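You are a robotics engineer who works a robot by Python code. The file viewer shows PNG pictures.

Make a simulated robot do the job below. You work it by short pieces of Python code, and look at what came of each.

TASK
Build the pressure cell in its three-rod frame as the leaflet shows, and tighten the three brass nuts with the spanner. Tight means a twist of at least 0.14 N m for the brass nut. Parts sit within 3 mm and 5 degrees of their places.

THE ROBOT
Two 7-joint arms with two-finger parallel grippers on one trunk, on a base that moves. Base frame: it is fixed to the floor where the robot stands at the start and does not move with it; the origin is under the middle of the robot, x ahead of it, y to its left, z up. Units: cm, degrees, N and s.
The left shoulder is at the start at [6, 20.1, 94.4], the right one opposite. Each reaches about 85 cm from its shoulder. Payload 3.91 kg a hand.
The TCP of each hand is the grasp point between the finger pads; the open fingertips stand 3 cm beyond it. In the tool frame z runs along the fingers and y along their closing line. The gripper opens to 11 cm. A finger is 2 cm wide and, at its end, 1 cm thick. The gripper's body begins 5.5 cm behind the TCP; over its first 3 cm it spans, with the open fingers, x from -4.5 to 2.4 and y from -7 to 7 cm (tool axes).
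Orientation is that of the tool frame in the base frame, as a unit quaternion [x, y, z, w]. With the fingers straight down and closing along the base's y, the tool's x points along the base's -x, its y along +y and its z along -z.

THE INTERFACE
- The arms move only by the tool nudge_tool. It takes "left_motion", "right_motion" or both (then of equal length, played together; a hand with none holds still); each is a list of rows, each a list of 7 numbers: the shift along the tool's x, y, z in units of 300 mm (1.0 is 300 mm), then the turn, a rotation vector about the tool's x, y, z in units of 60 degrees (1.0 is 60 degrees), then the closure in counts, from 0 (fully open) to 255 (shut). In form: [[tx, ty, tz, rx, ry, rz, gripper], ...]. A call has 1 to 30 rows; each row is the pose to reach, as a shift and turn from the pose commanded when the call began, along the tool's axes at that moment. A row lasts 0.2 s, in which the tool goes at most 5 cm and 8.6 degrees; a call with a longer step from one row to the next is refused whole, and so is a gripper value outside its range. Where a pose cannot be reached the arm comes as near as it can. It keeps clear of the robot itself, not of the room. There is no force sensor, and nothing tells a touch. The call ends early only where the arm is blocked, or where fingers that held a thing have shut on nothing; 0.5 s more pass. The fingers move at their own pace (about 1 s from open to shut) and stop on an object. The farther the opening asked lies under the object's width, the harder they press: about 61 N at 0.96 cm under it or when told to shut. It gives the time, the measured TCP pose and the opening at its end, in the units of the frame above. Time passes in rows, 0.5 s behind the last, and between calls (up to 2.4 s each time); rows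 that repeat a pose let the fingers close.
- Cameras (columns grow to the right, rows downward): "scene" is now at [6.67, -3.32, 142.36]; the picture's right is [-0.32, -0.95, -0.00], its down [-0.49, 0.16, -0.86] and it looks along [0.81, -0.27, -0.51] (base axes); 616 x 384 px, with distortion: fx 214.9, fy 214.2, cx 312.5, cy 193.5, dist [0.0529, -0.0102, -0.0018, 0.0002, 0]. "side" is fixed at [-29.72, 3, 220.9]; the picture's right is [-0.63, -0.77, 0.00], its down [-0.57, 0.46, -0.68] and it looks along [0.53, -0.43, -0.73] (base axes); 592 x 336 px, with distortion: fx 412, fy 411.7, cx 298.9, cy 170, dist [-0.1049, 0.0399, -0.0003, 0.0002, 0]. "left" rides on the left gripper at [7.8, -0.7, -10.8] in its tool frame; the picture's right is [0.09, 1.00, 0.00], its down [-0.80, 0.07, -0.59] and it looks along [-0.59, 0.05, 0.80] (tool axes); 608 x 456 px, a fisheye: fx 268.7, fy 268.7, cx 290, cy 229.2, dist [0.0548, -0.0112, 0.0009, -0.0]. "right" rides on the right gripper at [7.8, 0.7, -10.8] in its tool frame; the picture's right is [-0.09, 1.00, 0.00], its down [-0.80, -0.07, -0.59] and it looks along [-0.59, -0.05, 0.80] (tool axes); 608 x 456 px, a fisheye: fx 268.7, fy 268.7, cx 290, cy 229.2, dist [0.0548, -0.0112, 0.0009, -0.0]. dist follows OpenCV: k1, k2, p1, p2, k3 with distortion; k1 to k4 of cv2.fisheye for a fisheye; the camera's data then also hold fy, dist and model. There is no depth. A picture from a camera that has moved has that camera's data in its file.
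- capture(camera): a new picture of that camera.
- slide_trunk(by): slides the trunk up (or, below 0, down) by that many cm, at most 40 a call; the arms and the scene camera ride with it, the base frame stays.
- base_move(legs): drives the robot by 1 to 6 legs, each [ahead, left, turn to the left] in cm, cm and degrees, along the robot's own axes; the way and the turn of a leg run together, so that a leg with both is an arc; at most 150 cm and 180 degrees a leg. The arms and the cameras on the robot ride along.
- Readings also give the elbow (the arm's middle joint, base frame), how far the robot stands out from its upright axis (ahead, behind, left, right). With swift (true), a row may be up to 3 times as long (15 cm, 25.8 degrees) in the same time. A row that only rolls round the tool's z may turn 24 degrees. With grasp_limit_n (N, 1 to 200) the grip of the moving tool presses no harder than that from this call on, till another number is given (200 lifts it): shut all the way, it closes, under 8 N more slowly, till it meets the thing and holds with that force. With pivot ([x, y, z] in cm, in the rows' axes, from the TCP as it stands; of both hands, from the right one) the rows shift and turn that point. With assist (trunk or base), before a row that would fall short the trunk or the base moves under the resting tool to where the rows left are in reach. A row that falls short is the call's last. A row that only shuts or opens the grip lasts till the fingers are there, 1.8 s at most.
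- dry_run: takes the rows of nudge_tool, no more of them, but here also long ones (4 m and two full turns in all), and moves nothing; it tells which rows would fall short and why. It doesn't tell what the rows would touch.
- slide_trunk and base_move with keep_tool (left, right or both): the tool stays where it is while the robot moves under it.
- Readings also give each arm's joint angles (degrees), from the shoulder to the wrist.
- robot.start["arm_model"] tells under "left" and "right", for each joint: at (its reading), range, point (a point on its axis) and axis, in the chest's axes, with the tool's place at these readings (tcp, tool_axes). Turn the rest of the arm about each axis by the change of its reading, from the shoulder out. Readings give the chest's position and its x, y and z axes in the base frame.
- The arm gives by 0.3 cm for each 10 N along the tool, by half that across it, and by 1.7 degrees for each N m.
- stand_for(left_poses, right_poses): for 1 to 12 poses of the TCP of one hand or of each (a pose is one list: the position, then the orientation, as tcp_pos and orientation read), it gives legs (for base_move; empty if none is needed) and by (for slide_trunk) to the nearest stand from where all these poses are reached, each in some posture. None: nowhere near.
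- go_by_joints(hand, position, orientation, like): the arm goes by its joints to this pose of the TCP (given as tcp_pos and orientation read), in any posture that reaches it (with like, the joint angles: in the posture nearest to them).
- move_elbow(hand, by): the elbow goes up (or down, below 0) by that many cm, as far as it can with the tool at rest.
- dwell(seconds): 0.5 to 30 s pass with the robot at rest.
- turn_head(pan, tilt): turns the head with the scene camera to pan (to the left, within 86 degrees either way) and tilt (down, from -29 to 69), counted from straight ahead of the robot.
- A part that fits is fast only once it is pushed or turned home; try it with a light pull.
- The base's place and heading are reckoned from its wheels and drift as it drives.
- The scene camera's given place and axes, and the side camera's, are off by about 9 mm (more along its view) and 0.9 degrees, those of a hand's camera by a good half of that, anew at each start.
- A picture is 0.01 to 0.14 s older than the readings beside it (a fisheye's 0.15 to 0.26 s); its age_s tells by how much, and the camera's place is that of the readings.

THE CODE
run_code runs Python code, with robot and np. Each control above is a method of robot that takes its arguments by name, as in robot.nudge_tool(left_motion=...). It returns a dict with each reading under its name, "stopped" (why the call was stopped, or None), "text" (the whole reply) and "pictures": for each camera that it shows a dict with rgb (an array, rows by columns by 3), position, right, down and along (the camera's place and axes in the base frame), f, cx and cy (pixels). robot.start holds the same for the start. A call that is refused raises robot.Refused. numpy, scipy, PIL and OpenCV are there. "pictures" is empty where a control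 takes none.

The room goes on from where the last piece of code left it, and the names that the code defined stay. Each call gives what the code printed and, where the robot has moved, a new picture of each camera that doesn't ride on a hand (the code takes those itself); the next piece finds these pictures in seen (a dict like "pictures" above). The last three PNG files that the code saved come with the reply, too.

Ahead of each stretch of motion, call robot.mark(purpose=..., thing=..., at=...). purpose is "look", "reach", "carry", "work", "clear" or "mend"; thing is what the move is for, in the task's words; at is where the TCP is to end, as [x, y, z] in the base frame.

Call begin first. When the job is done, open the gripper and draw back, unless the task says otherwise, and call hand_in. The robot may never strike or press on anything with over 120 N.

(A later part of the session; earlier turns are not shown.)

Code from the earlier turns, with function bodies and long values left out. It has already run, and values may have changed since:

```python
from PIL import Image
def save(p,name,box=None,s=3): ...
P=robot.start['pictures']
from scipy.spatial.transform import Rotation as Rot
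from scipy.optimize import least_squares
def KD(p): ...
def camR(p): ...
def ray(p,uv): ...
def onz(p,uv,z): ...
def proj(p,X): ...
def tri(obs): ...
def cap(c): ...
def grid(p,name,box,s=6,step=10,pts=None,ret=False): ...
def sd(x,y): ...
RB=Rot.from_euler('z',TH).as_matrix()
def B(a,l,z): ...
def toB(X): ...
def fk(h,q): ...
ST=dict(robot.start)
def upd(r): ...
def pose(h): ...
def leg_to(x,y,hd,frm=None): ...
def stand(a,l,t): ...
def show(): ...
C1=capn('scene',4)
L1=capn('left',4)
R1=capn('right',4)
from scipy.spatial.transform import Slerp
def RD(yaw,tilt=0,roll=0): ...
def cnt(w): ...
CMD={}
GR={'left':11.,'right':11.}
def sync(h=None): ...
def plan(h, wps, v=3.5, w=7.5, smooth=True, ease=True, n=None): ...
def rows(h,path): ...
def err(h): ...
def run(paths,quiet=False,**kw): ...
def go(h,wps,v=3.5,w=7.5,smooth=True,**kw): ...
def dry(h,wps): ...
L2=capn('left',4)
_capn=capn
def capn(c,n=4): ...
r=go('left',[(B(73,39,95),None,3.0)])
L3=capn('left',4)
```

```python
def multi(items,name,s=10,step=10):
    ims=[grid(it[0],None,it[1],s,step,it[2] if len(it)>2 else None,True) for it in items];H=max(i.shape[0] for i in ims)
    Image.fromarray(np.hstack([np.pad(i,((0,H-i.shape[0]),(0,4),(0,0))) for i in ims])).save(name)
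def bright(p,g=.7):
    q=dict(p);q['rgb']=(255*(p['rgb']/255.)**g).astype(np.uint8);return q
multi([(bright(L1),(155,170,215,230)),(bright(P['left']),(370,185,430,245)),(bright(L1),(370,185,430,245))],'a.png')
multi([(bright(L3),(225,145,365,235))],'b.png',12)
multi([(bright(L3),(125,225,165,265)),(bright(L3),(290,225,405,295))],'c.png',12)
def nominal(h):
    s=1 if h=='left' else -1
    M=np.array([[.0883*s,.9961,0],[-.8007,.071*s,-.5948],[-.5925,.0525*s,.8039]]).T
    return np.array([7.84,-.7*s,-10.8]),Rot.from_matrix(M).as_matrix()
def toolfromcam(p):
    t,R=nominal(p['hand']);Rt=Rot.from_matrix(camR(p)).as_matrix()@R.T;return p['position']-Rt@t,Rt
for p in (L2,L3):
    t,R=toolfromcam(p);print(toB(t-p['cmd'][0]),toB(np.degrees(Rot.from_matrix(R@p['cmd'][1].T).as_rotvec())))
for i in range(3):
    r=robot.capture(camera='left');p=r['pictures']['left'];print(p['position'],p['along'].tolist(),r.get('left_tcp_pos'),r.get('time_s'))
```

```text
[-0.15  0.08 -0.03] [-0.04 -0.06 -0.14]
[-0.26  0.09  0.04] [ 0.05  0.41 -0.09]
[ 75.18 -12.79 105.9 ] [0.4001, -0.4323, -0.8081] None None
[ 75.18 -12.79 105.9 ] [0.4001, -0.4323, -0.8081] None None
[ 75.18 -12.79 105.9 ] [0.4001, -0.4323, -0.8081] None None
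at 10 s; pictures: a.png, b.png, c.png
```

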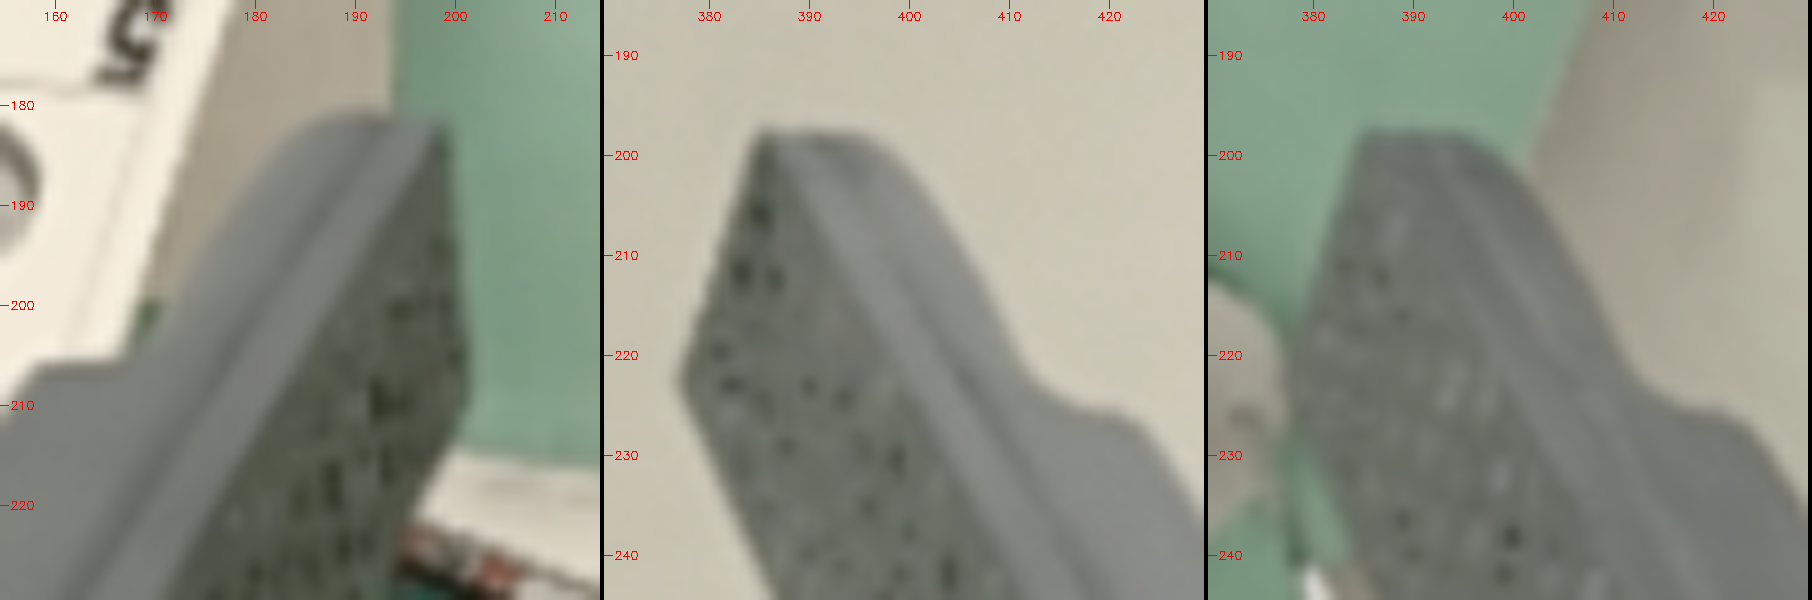

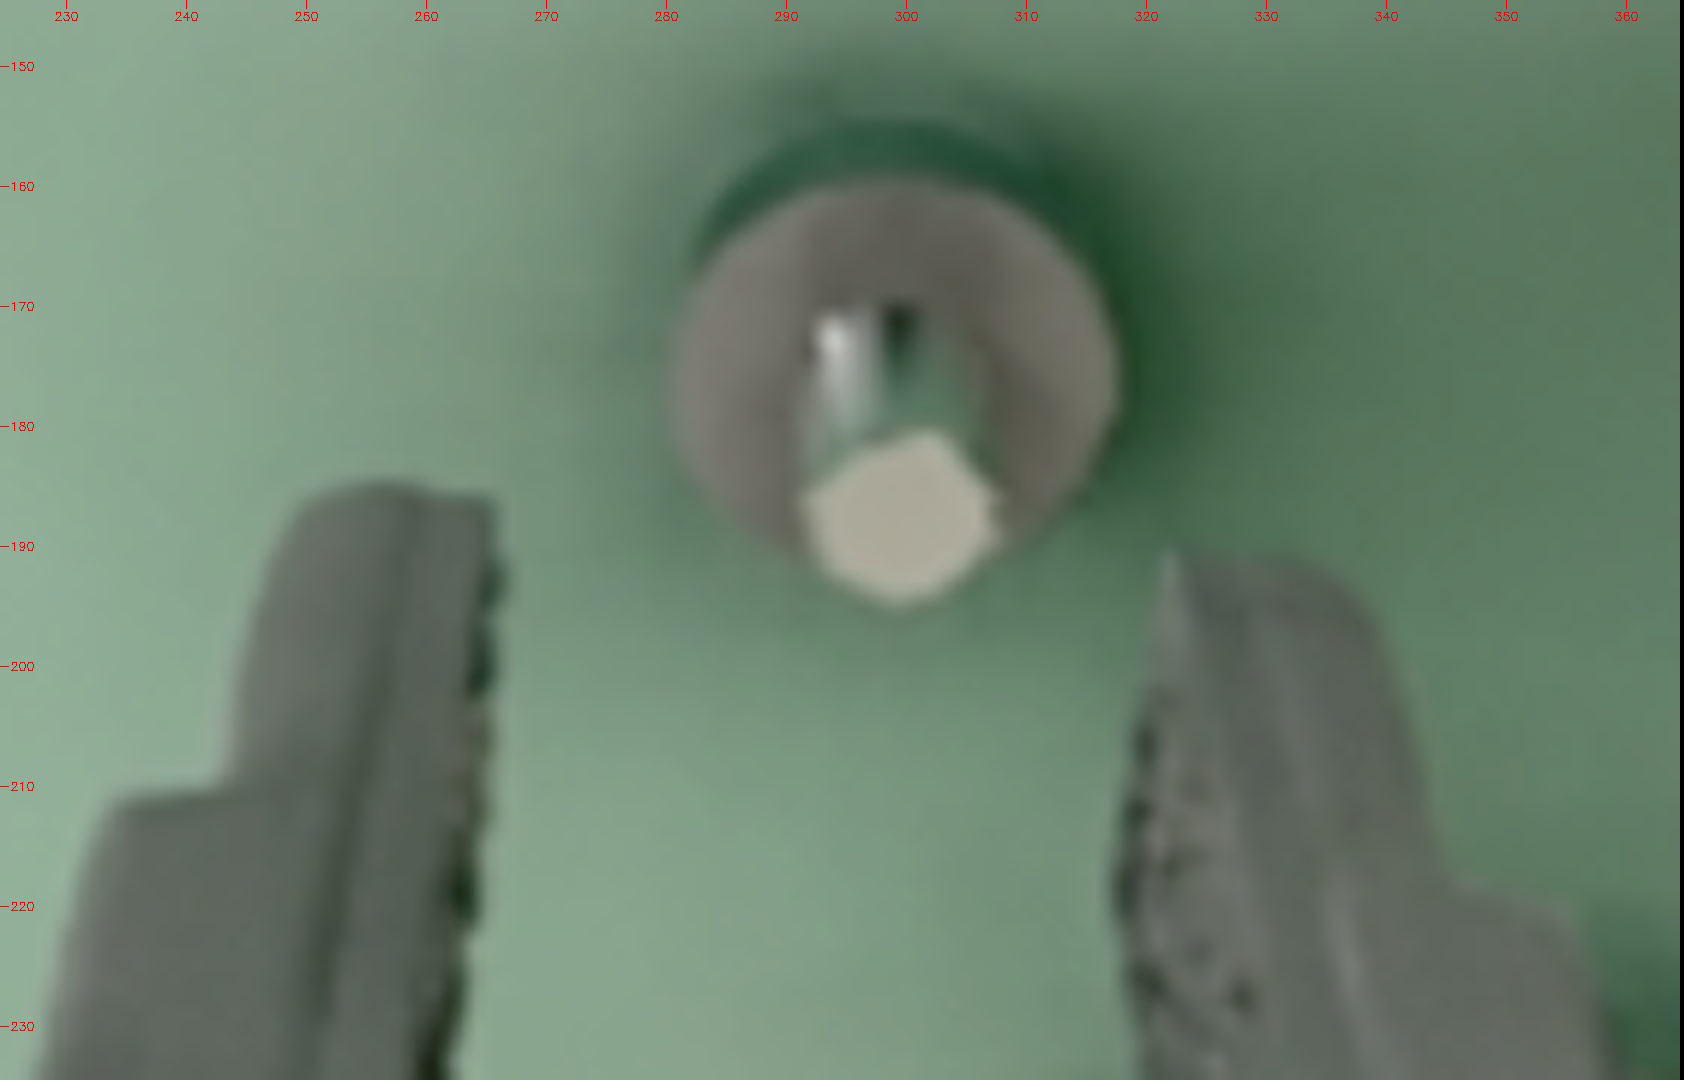

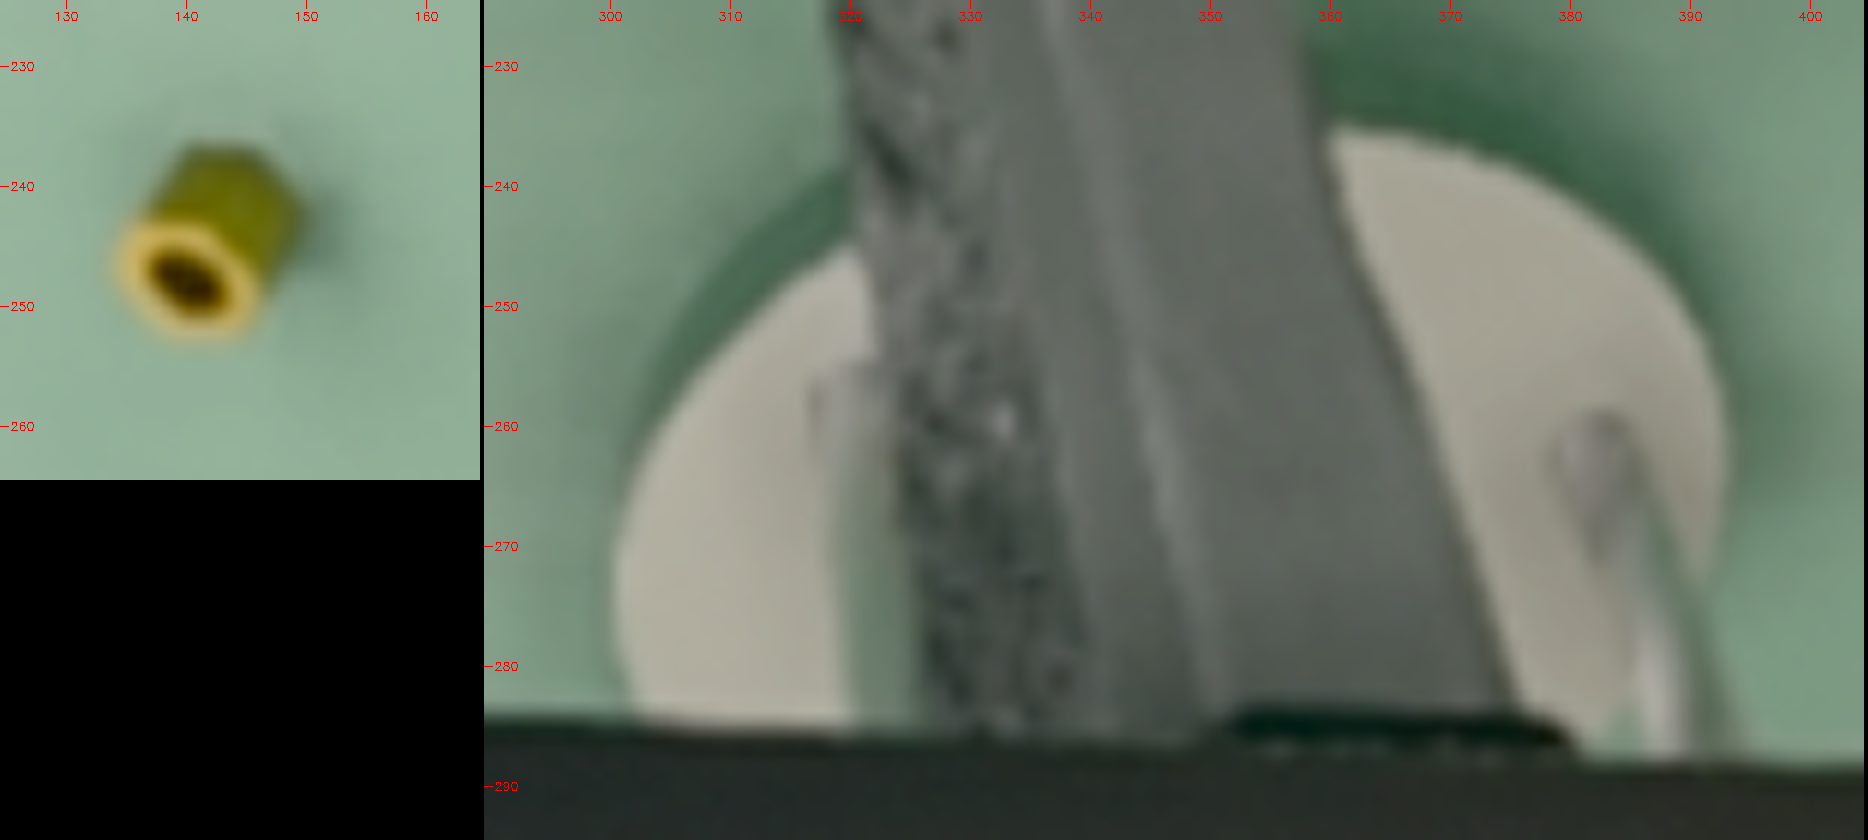

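```python
def toolpose(p):
    t,R=toolfromcam(p);return (t+p['tp'])/2,Rot.from_matrix(np.array([R,p['tR']])).mean().as_matrix()
KF=np.array([0.0548,-0.0112,0.0009,0])
def fish(c):
    c=np.atleast_2d(c);r=np.hypot(c[:,0],c[:,1])+1e-12;t=np.arctan2(r,c[:,2]);d=t*(1+KF[0]*t**2+KF[1]*t**4+KF[2]*t**6)
    return np.c_[290+268.7*d*c[:,0]/r,229.2+268.7*d*c[:,1]/r]
HE={h:nominal(h) for h in('left','right')}
FING={'left':[(10.99,1,-1,(199,181.3)),(10.99,-1,-1,(201.7,209)),(10.99,1,1,(384.7,197.3)),(10.99,-1,1,(376.8,222.5)),(3.09,1,-1,(265.8,185.7)),(3.09,1,1,(321.7,190.3)),(3.09,-1,1,(317.3,217.5)),(3.51,1,-1,(262.3,185.7)),(3.51,1,1,(325.3,190.8)),(3.51,-1,1,(320.7,218))],'right':[]}
OBS={'left':[],'right':[]}
def ob(p,sig=.4,**kw):
    for k,uv in kw.items(): OBS[p['hand']].append((p,k,np.array(uv,float),sig))
ob(L1,pin=(358.5,189.3),disc=(356.3,185.2),nut1=(278.3,195.9),At=(359.1,241),Bt=(382.6,249.2),Ath=(356.5,233.5),Bth=(379.3,241.8),h1=(265.4,245.7))
ob(L2,pin=(297.3,144.4),disc=(297,138.8),nut1=(180.9,194.9),At=(318.8,242),Bt=(373.7,246.3),Ath=(316.3,227),Bth=(368,232.3),h1=(195.1,272.9))
ob(L3,pin=(299.6,187.6),disc=(299.1,175.8),nut1=(140.3,248))
ob(L1,.8,lf1=(193.7,126.3),lf2=(241.7,220.3));ob(L2,.8,lf1=(52,136),lf2=(158.8,243.6),lf3=(97.6,232.8),Bb=(358,204.3));ob(L3,.8,lf3=(56.8,279.2),Bb=(381.5,261.5));ob(L1,.8,Bb=(373,226))
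def BA(h,verbose=True):
    obs=OBS[h];views=[];names=sorted({o[1] for o in obs})
    for o in obs:
        if not any(o[0] is v for v in views): views.append(o[0])
    vi=[[i for i,v in enumerate(views) if v is o[0]][0] for o in obs];ni=[names.index(o[1]) for o in obs]
    X0=np.array([tri([(o[0],o[2]) for o in obs if o[1]==n])[0] for n in names]);TP=[toolpose(v) for v in views];t0,R0=nominal(h);nv=len(views)
    def f(x):
        t=t0+x[:3];R=Rot.from_rotvec(np.radians(x[3:6])).as_matrix()@R0;dv=x[9:9+6*nv].reshape(-1,6);X=x[9+6*nv:].reshape(-1,3)
        Ts=[(TP[i][0]+dv[i,:3],Rot.from_rotvec(np.radians(dv[i,3:])).as_matrix()@TP[i][1]) for i in range(nv)]
        res=[(fish(((X[n]-Ts[v][0])@Ts[v][1]-t)@R)[0]-o[2])/o[3] for o,v,n in zip(obs,vi,ni)]
        res+=[(fish((np.array([sx*(1+x[6]),sy*(w/2+x[8]),3+x[7]])-t)@R)[0]-uv)/.5 for w,sx,sy,uv in FING[h]]
        return np.r_[np.ravel(res),x[:3]/.4,x[3:6]/.5,x[6]/.1,x[7]/.04,x[8]/.04,(dv/[.05,.05,.05,.07,.07,.07]).ravel()]
    s=least_squares(f,np.r_[np.zeros(9+6*nv),X0.ravel()]);x=s.x;sd_=np.sqrt(np.diag(np.linalg.inv(s.jac.T@s.jac)))
    HE[h]=(t0+x[:3],Rot.from_rotvec(np.radians(x[3:6])).as_matrix()@R0)
    X=dict(zip(names,x[9+6*nv:].reshape(-1,3)))
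    print('he',x[:9],'sd',sd_[:9],'cost',s.cost,'n',len(s.fun)-len(x))
    if verbose:
        for i,n in enumerate(names): print(n,toB(X[n]),sd_[9+6*nv+3*i:][:3],[(s.fun[2*j:2*j+2]*o[3]).round(1).tolist() for j,o in enumerate(obs) if o[1]==n])
        print('fing',s.fun[2*len(obs):2*len(obs)+2*len(FING[h])]*.5);print(x[9:9+6*nv].reshape(-1,6))
    return X
X=BA('left')
def cal(p):
    q=dict(p);t,R=toolpose(p);ht,hR=HE[p['hand']];q['position']=t+R@ht;M=R@hR;q['right'],q['down'],q['along']=M.T;return q
def intool(p):
    q=dict(p);ht,hR=HE[p['hand']];q['position']=ht;q['right'],q['down'],q['along']=hR.T;return q
```

```text
he [ 0.2  -0.27  0.   -0.21  0.35 -0.39 -0.05 -0.    0.07] sd [0.05 0.05 0.08 0.16 0.15 0.14 0.01 0.04 0.02] cost 8.189821676072883 n 40
At [83.05 41.09 95.21] [0.23 0.17 0.34] [[0.0, 0.4], [-0.0, -0.2]]
Ath [82.98 41.05 92.43] [0.23 0.18 0.37] [[-0.0, 0.1], [-0.0, -0.0]]
Bb [84.43 47.62 85.74] [0.39 0.17 0.47] [[-0.4, 0.3], [0.3, -0.1], [-0.0, -0.2]]
Bt [84.55 47.63 95.05] [0.42 0.17 0.48] [[0.1, 0.3], [-0.1, -0.1]]
Bth [84.61 47.61 92.21] [0.42 0.17 0.53] [[0.0, 0.2], [-0.0, -0.1]]
disc [73.99 39.64 85.72] [0.12 0.12 0.35] [[0.2, -0.4], [-0.0, 0.2], [-0.0, 0.0]]
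h1 [93.14 21.05 88.6 ] [0.14 0.25 0.26] [[-0.0, -0.2], [0.0, 0.1]]
lf1 [66.47  1.73 84.91] [0.19 0.26 0.35] [[-0.1, 0.2], [0.0, -0.2]]
lf2 [89.2  14.23 84.89] [0.18 0.4  0.44] [[-0.0, 0.4], [-0.0, -0.3]]
lf3 [86.14  1.2  84.29] [0.24 0.89 0.57] [[0.2, 0.2], [-0.2, -0.2]]
nut1 [80.   22.26 85.9 ] [0.09 0.16 0.18] [[-0.1, -0.2], [0.1, 0.0], [-0.1, 0.1]]
pin [73.99 39.61 87.87] [0.12 0.12 0.31] [[-0.1, -0.2], [-0.1, -0.1], [0.1, 0.1]]
fing [ 0.05  0.19 -0.09 -0.03  0.35 -0.26  0.04  0.06  0.24  0.1   0.08  0.19 -0.39  0.04  0.1  -0.17  0.02  0.02 -0.45 -0.19]
[[-0.    0.01  0.01  0.02 -0.01 -0.  ]
 [-0.02 -0.   -0.04 -0.    0.01  0.01]
 [ 0.02 -0.01  0.02 -0.01 -0.   -0.  ]]
at 10 s; pictures: none, as the robot has not moved
```

```python
r=go('left',[(B(74.15,39.52,92),None,None),(B(74.15,39.52,89.65),None,None)],v=2)
L4=capn('left',4);c=cal(L4)
multi([(bright(L4),(225,165,365,265),proj(c,np.array([X['pin'],X['disc']]))),(bright(L4),(100,255,150,295),[proj(c,X['nut1'])])],'b.png',10)
```

```text
{"left joints allow a turn about the tool's z of": [200.0, -230.0]}
left at [73.93 39.43 89.8 ] err [-0.22 -0.09  0.15] [ 0.02  0.36 -0.11] w 3.09 elb [ 51.28  43.8  131.37] q [-20.9, 40.1, -17.7, 96.5, -11.6, 48.1, -0.7]
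at 12 s; pictures: scene, side, b.png
```

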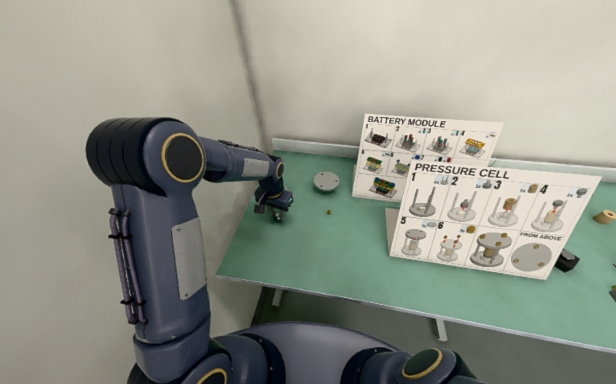

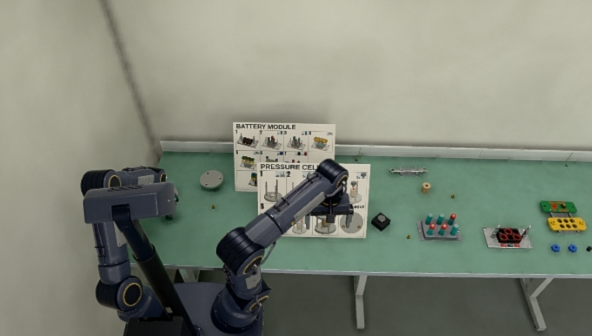

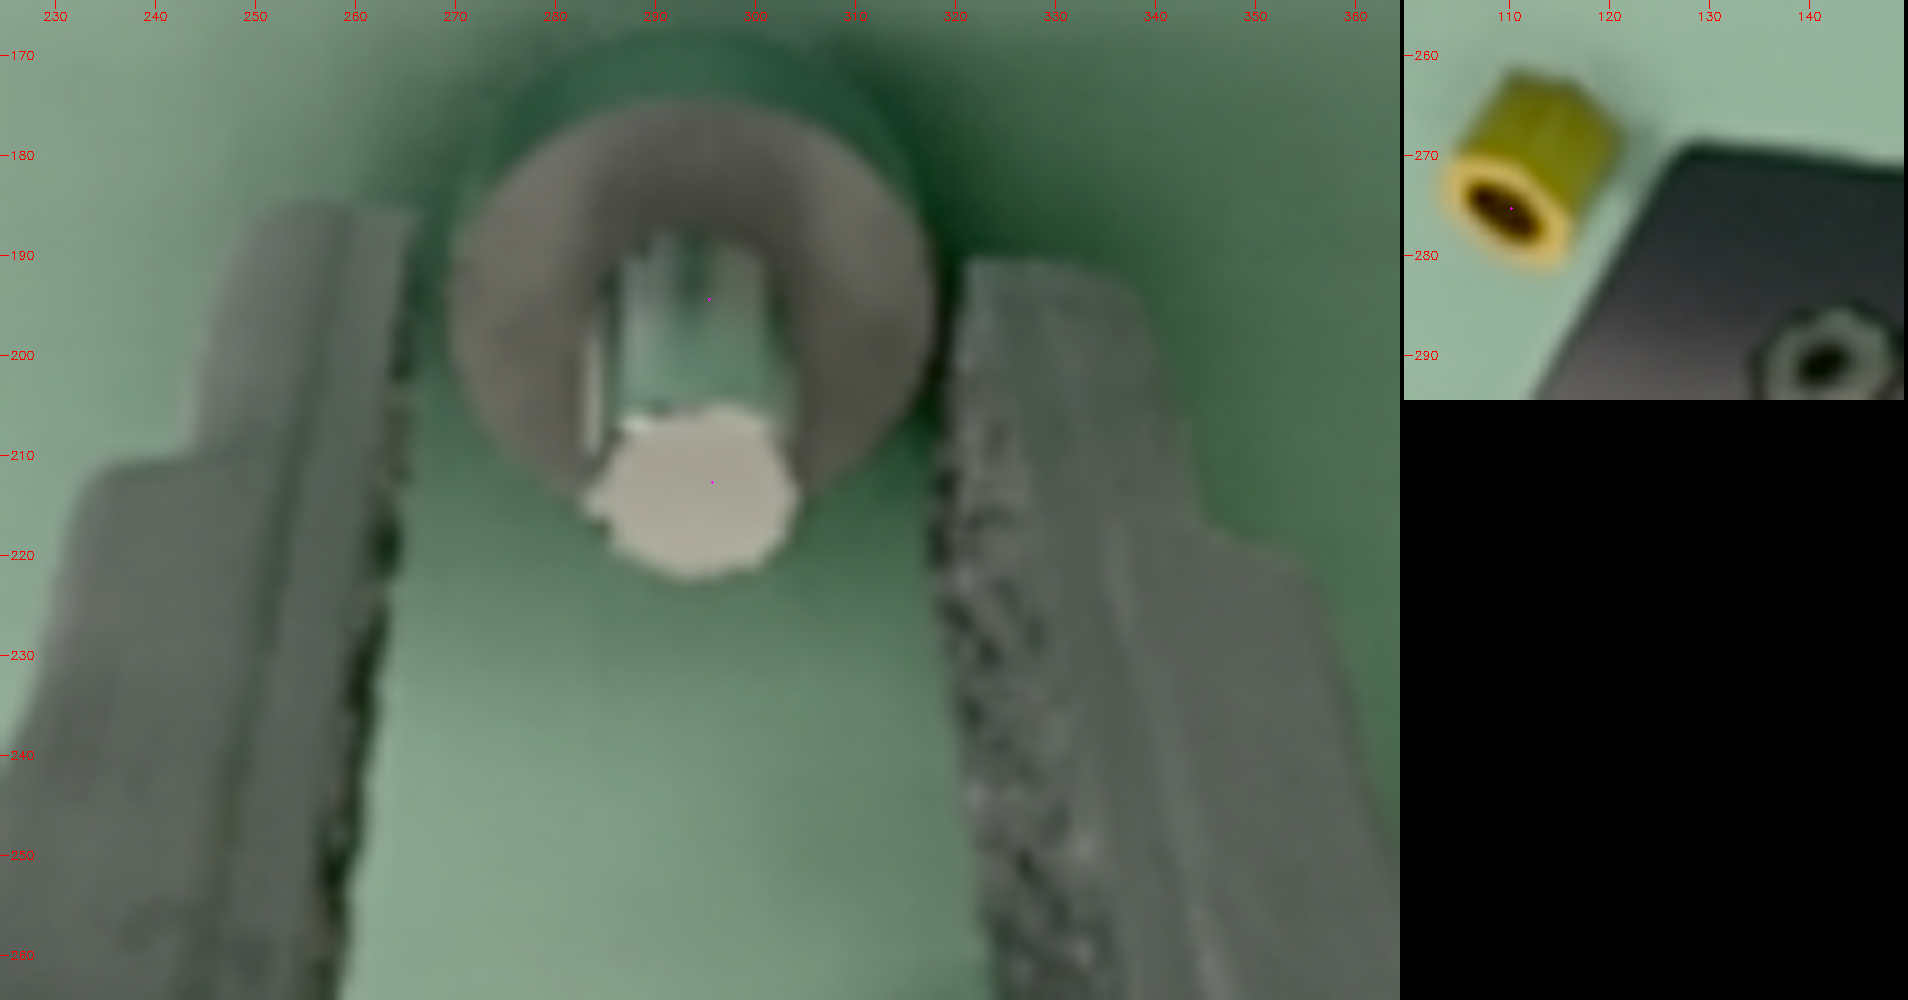

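```python
from scipy.ndimage import map_coordinates, gaussian_filter
def circ(c,r,ang=None,R=RB):
    a=np.radians(np.arange(0,360,10) if ang is None else ang);return np.asarray(c)+r*np.c_[np.cos(a),np.sin(a),0*a]@R.T
def edgepts(p,uv,n,srch=2.5,chan=None,sign=0):
    im=p['rgb'].astype(float);ts=np.arange(-srch,srch+.01,.1);out=[];st=[]
    for u,d in zip(uv,n):
        f=lambda o:np.array([map_coordinates(im[...,k],[(u[1]+(ts+o)*d[1]),(u[0]+(ts+o)*d[0])],order=1) for k in range(3)])
        g=f(.8)+f(.4)-f(-.4)-f(-.8)
        g=np.linalg.norm(g,axis=0) if chan is None else (np.abs(np.array(chan)@g) if sign==0 else sign*(np.array(chan)@g))
        i=np.argmax(g);out.append(u+ts[i]*d);st.append(g[i] if 0<i<len(ts)-1 else 0)
    return np.array(out),np.array(st)
def fitc(p,c,r,ang=None,srch=2.5,chan=None,sign=0,R=RB,fixr=False,thr=8,ver=True):
    # horizontal circle at known z; returns centre, radius, edge pixels
    ang=np.arange(0,360,6.) if ang is None else np.array(ang,float);c=np.array(c,float)
    for it in range(3):
        uv=proj(p,circ(c,r,ang,R));t=proj(p,circ(c,r,ang+1,R))-uv;n=np.c_[t[:,1],-t[:,0]];n/=np.linalg.norm(n,axis=1)[:,None]
        n*=np.sign(((uv-proj(p,c))*n).sum(1))[:,None]
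        e,s=edgepts(p,uv,n,srch if it==0 else min(srch,1.5),chan,sign);e=e[s>thr];Q=onz(p,e,c[2])
        sc=np.linalg.norm(c-p['position'])/268
        o=least_squares(lambda x:(np.linalg.norm(Q[:,:2]-x[:2],axis=1)-(r if fixr else x[2]))/sc,[c[0],c[1],r],loss='cauchy',f_scale=.4)
        c[:2]=o.x[:2];r=r if fixr else o.x[2]
    if ver: print('  circle',(c@R).round(3).tolist(),'r',round(r,3),'n',len(e),'med',np.median(abs(o.fun)).round(2),'uv',proj(p,c))
    return c,r,e
ob(L4,pin=(294,213.5),disc=(293.8,195.6),nut1=(109.7,275.8))
X=BA('left',False)
for p in (L2,L3,L4): fitc(cal(p),X['disc'],1.52,chan=[1,-1,0],sign=-1,thr=4)
t,R=toolpose(L4);print(toB(X['pin']),toB(X['disc']),toB(X['nut1']),(X['pin']-t)@R,(X['disc']-t)@R)
```

```text
he [ 0.22 -0.25  0.01 -0.12  0.29 -0.38 -0.05 -0.    0.07] sd [0.05 0.04 0.08 0.14 0.14 0.14 0.01 0.04 0.02] cost 9.398376426515657 n 46
  circle [74.026, 39.62, 85.812] r 1.527 n 60 med 0.11 uv [296.94 139.16]
  circle [73.99, 39.609, 85.812] r 1.525 n 59 med 0.12 uv [298.96 176.58]
  circle [74.088, 39.525, 85.812] r 1.53 n 51 med 0.21 uv [293.76 196.65]
[74.01 39.56 87.87] [73.99 39.58 85.81] [80.02 22.21 85.93] [-0.05  0.13  1.89] [-0.04  0.15  3.95]
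at 12 s; pictures: none, as the robot has not moved
```

```python
def rel(h,a=0,l=0,z=0): return CMD[h][0]+B(a,l,z)
def grip(h,w,f=None,**kw):
    if f: kw['grasp_limit_n']=f
    return run({h:[(CMD[h][0],CMD[h][1],w)]},**kw)
robot.start["left joints allow a turn about the tool's z of"]=0;robot.start["right joints allow a turn about the tool's z of"]=0
p=rel('left',.03,.12,-.1);R=CMD['left'][1]
run({'left':[(p,R,2.2),(p,R,0)]},grasp_limit_n=25)
L5=capn('left')
robot.mark(purpose='carry',thing='lower piston',at=B(85.7,43.9,91).tolist())
go('left',[(rel('left',z=6),None,None),(B(78,41.5,102),None,None),(B(85.7,43.9,101.5),RD(-13),None)],v=3)
L6=capn('left');save(L6,'a.png',s=2)
multi([(bright(L5),(250,160,340,260)),(bright(L6),(220,110,380,260))],'b.png',7)
```

```text
left at [74.04 39.37 89.68] err [-0.14 -0.27  0.13] [-0.06  0.22 -0.01] w 1.1 elb [ 51.16  43.72 131.11] q [-20.5, 40.2, -17.5, 96.4, -11.5, 47.9, -1.0]
left at [ 85.69  43.9  101.55] err [-0.01  0.    0.05] [-0.31  0.28  0.35] w 1.1 elb [ 54.54  44.47 128.01] q [-14.3, 47.3, -15.2, 56.1, -8.9, 79.3, -11.9]
at 16 s; pictures: scene, side, a.png, b.png
```

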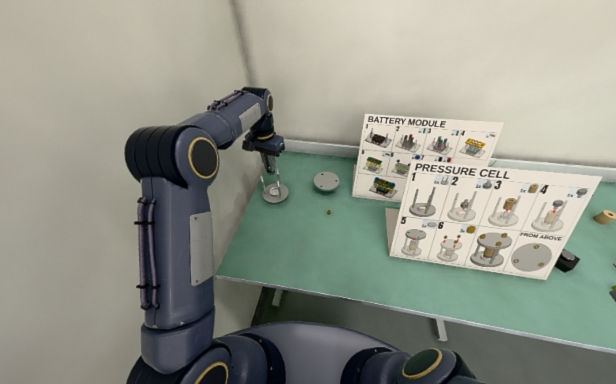

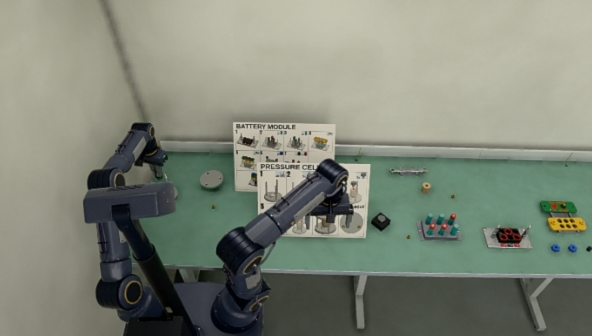

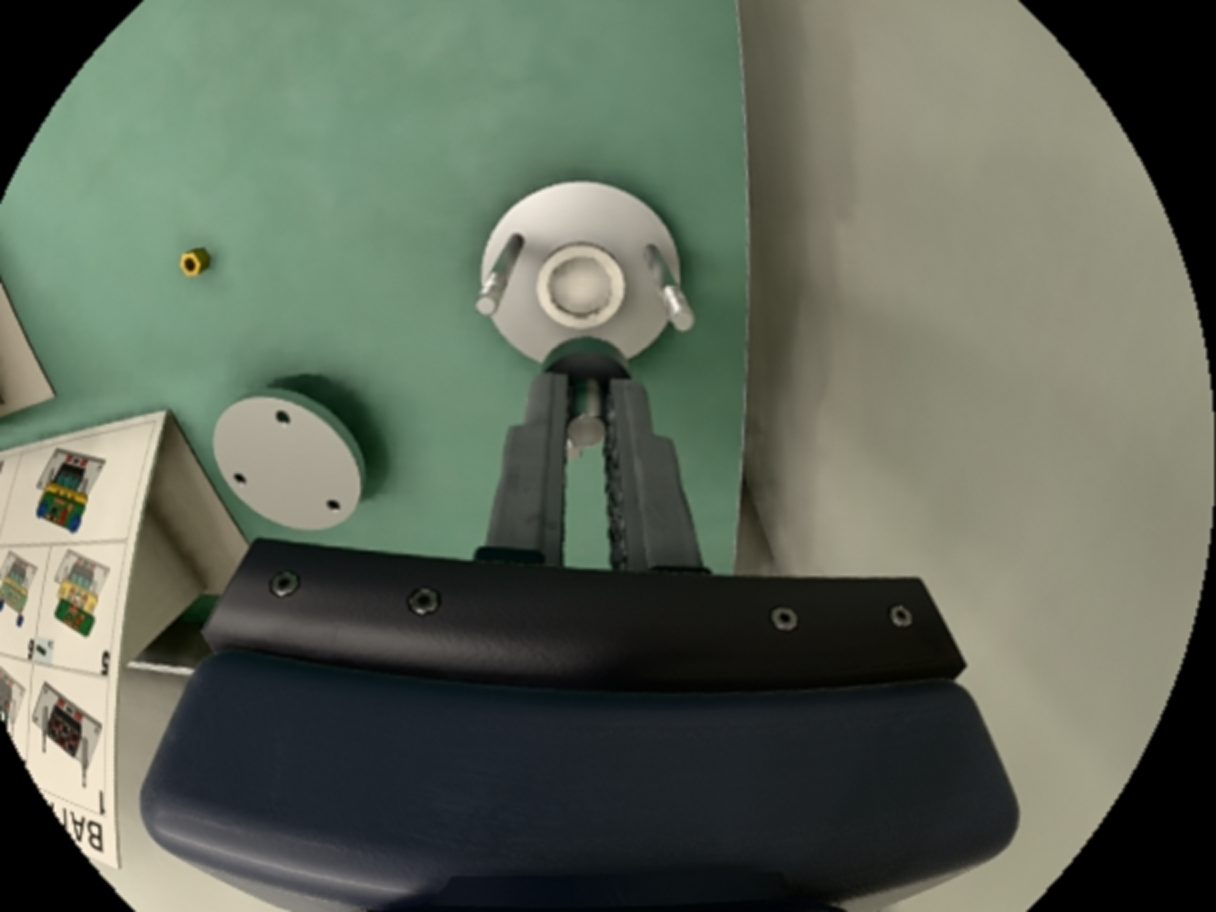

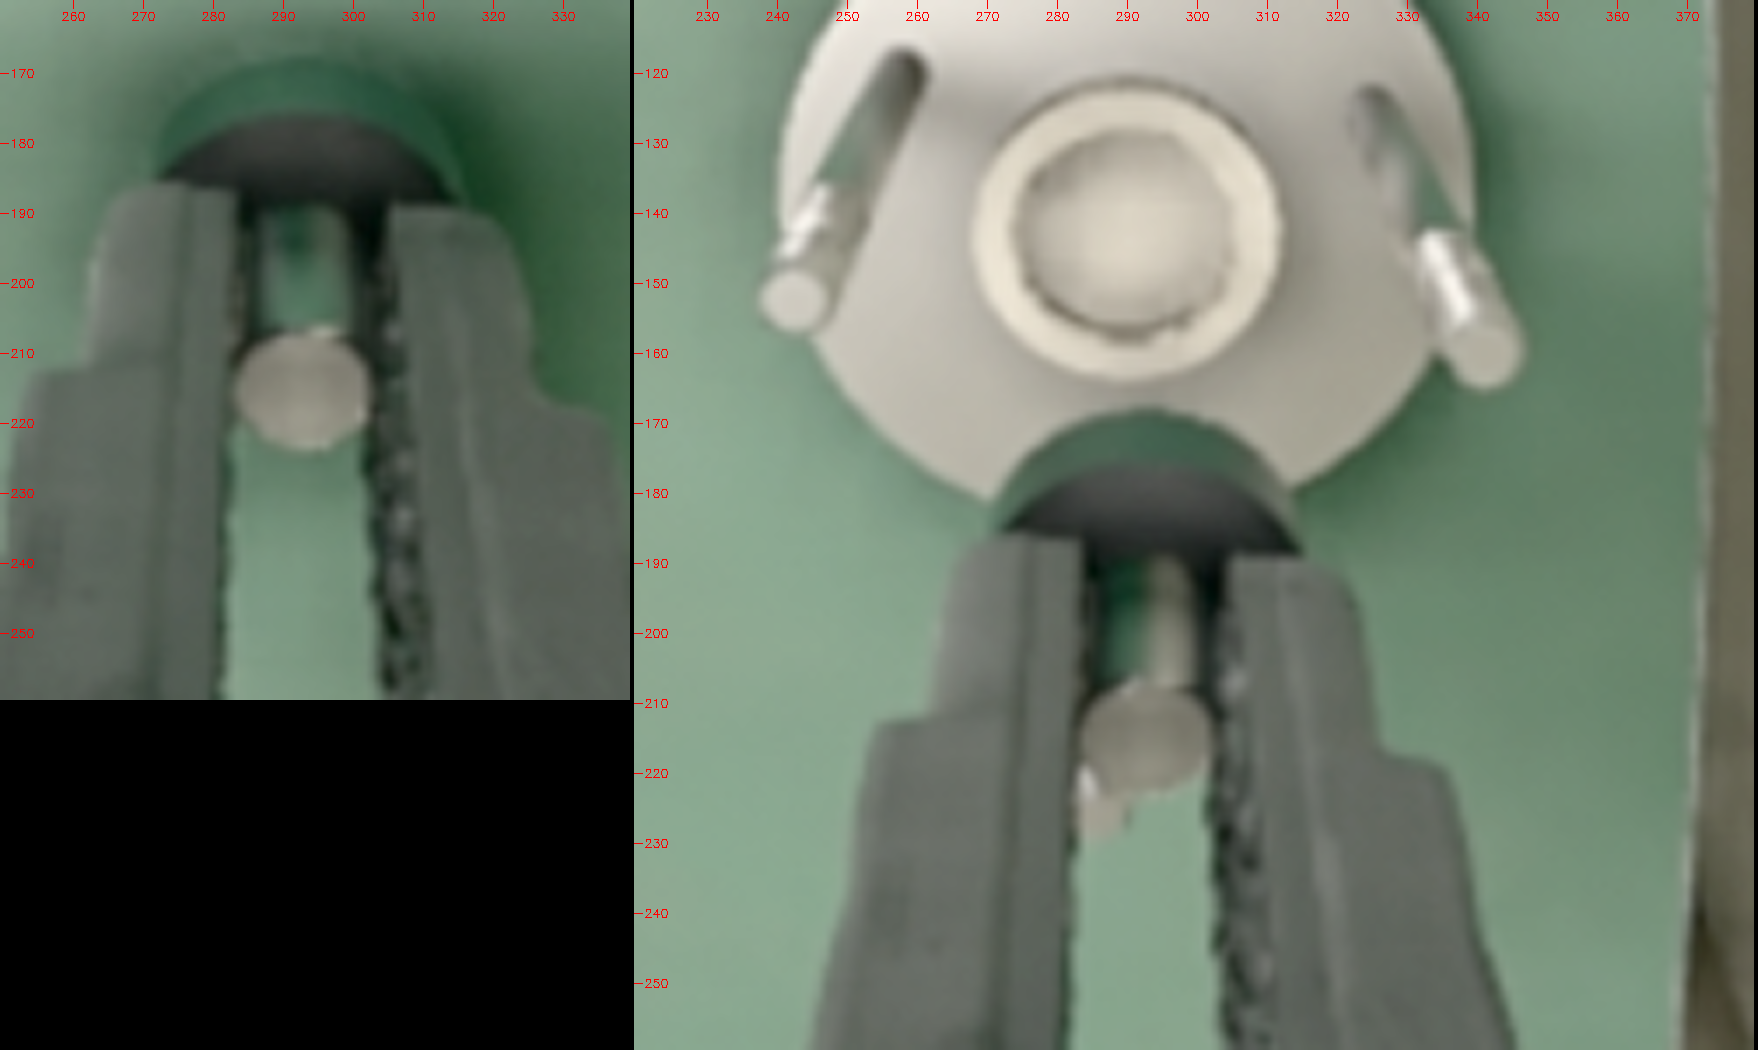

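```python
def blob(p,uv,r=4,dark=True):
    g=p['rgb'].astype(float).mean(2);u=np.array(uv,float)
    for i in range(4):
        yy,xx=np.mgrid[int(u[1])-r-2:int(u[1])+r+3,int(u[0])-r-2:int(u[0])+r+3];m=np.hypot(xx-u[0],yy-u[1])<=r;v=g[yy,xx]*(-1 if dark else 1)
        w=np.clip(v-(v[m].max()+np.percentile(v[m],15))/2,0,None)*m;u=np.array([(w*xx).sum(),(w*yy).sum()])/w.sum()
    return u
ob(L6,At=(242.3,152.6),Bt=(341.2,160.3),Ct=(285.7,225.6),cup=(290,142.8),nut1=blob(L6,(94.6,131.6)),h1=blob(L6,(119.3,238.7),5),h2=blob(L6,(141,208),5),h3=blob(L6,(166.3,252),5))
ob(L1,Ct=(358.3,262.9),cup=(359.3,229.4),h2=blob(L1,(288.7,236.8)),h3=blob(L1,(286.8,256.6)))
FING['left']+=[(1.1,1,-1,(283.6,186.5)),(1.1,1,1,(304.3,188.7))]
X=BA('left')
for p in (L1,L6): fitc(cal(p),X['cup'],2.2,chan=[1,1,0],sign=-1)
fitc(cal(L6),X['cup'],1.62,chan=[1,1,0],sign=1)
for p in (L1,L2,L3,L6): fitc(cal(p),np.r_[X['cup'][:2],85.8],5,chan=[1,-.5,0],sign=-1)
T=np.array([X[k] for k in('At','Bt','Ct')]);print(toB(T.mean(0)),np.linalg.norm(T-np.roll(T,1,0),axis=1))
T=np.array([X[k] for k in('h1','h2','h3')]);print(toB(T.mean(0)),np.linalg.norm(T-np.roll(T,1,0),axis=1))
I3=np.eye(3)
print(toB(toolpose(L5)[0]))
fitc(intool(L6),[0,0,1.8],.57,R=I3);fitc(intool(L6),[0,0,3.85],1.527,ang=range(-55,56,4),R=I3,fixr=True);fitc(intool(L6),[0,0,4.85],1.527,ang=range(-55,56,4),R=I3,fixr=True);
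```

```text
he [ 0.21 -0.22  0.03 -0.09  0.26 -0.23 -0.05 -0.    0.06] sd [0.05 0.04 0.07 0.12 0.13 0.12 0.01 0.04 0.01] cost 15.236780161061402 n 62
At [83.12 40.97 95.24] [0.06 0.07 0.14] [[0.1, 0.5], [-0.4, 0.0], [0.2, -0.1]]
Ath [83.13 40.95 92.33] [0.2  0.14 0.31] [[-0.0, 0.1], [-0.0, -0.0]]
Bb [84.59 47.54 85.64] [0.38 0.15 0.45] [[-0.3, 0.3], [0.2, -0.1], [0.1, -0.2]]
Bt [84.59 47.5  95.1 ] [0.11 0.06 0.19] [[0.3, 0.2], [-0.2, -0.2], [0.0, 0.0]]
Bth [84.81 47.55 92.07] [0.36 0.13 0.45] [[0.0, 0.2], [-0.0, -0.1]]
Ct [89.49 43.   95.14] [0.12 0.13 0.23] [[-0.0, 0.0], [0.0, -0.0]]
cup [85.62 43.82 86.64] [0.1  0.09 0.27] [[-0.0, 0.1], [0.1, -0.1]]
disc [74.1  39.56 85.64] [0.09 0.09 0.25] [[0.3, -0.5], [0.1, 0.2], [-0.1, 0.2], [0.0, -0.1]]
h1 [93.3  20.87 88.55] [0.08 0.15 0.16] [[-0.1, -0.2], [0.2, 0.2], [-0.1, -0.1]]
h2 [89.54 26.29 88.54] [0.08 0.14 0.16] [[0.0, -0.0], [-0.0, 0.1]]
h3 [96.15 26.83 88.49] [0.09 0.17 0.18] [[0.0, -0.1], [-0.0, 0.1]]
lf1 [66.46  1.65 84.99] [0.18 0.26 0.34] [[-0.0, 0.1], [0.0, -0.1]]
lf2 [89.24 14.08 84.95] [0.17 0.38 0.43] [[-0.0, 0.4], [-0.0, -0.3]]
lf3 [86.13  1.04 84.37] [0.23 0.88 0.56] [[0.2, 0.2], [-0.2, -0.2]]
nut1 [80.11 22.08 85.84] [0.06 0.1  0.12] [[-0.3, -0.2], [0.1, 0.1], [-0.0, 0.1], [0.1, 0.1], [0.1, -0.3]]
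pin [74.12 39.54 87.72] [0.09 0.09 0.21] [[-0.0, -0.3], [0.0, -0.1], [-0.0, 0.1], [0.0, 0.0]]
fing [ 0.03  0.23  0.    0.11  0.45 -0.5   0.15 -0.02  0.28  0.03 -0.06  0.02 -0.47  0.02  0.13 -0.23 -0.11 -0.15 -0.53 -0.22 -0.21  0.55  0.33  0.11]
[[-0.01  0.02  0.02  0.03  0.    0.02]
 [-0.01 -0.05 -0.02 -0.03  0.    0.01]
 [ 0.02 -0.07  0.04 -0.03 -0.   -0.  ]
 [ 0.02  0.02 -0.01  0.   -0.    0.01]
 [-0.01  0.07 -0.03  0.04 -0.   -0.05]]
  circle [85.832, 43.827, 86.643] r 2.159 n 55 med 0.1 uv [359.38 229.86]
  circle [85.775, 43.736, 86.643] r 2.133 n 60 med 0.1 uv [289.85 143.64]
  circle [85.752, 43.723, 86.643] r 1.589 n 60 med 0.28 uv [289.68 143.44]
  circle [85.692, 43.774, 85.8] r 5.026 n 58 med 0.11 uv [358.67 227.46]
  circle [85.587, 43.87, 85.8] r 5.048 n 43 med 0.1 uv [332.8  212.93]
  circle [85.503, 43.866, 85.8] r 5.037 n 29 med 0.08 uv [347.47 272.53]
  circle [85.709, 43.748, 85.8] r 5.049 n 48 med 0.1 uv [289.9  140.47]
[85.73 43.82 95.16] [6.69 6.7  6.66]
[93.   24.66 88.53] [6.61 6.61 6.64]
[74.08 39.52 89.62]
  circle [-0.124, 0.017, 1.8] r 0.52 n 53 med 0.2 uv [292.71 214.96]
  circle [-0.047, -0.168, 3.85] r 1.527 n 14 med 0.48 uv [289.53 195.63]
  circle [-0.129, 0.021, 4.85] r 1.527 n 28 med 0.1 uv [292.27 189.53]
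at 16 s; pictures: none, as the robot has not moved
```

```python
go('left',[(B(85.7,43.8,92.0),None,None)],v=2.5)
L7=capn('left');c=cal(L7)
print(toB(toolpose(L7)[0]))
e=[fitc(c,X['cup'],2.14,ang=range(90,250,4),chan=[1,1,0],sign=-1)[2],fitc(c,np.r_[X['cup'][:2],85.8],5.04,ang=range(50,290,4),chan=[1,-.5,0],sign=-1)[2]]
multi([(bright(L7,.85),(195,110,395,260),np.vstack(e))],'b.png',8)
```

```text
left at [85.44 43.85 92.06] err [-0.26  0.05  0.06] [-0.28  0.17  0.35] w 1.1 elb [ 56.9   44.57 125.52] q [-11.6, 52.4, -14.9, 63.9, -8.9, 65.8, -11.3]
[85.52 43.83 92.11]
  circle [85.598, 43.799, 86.643] r 2.146 n 38 med 0.18 uv [292.08 184.87]
  circle [85.522, 43.817, 85.8] r 5.052 n 51 med 0.09 uv [292.16 178.48]
at 18 s; pictures: scene, side, b.png
```

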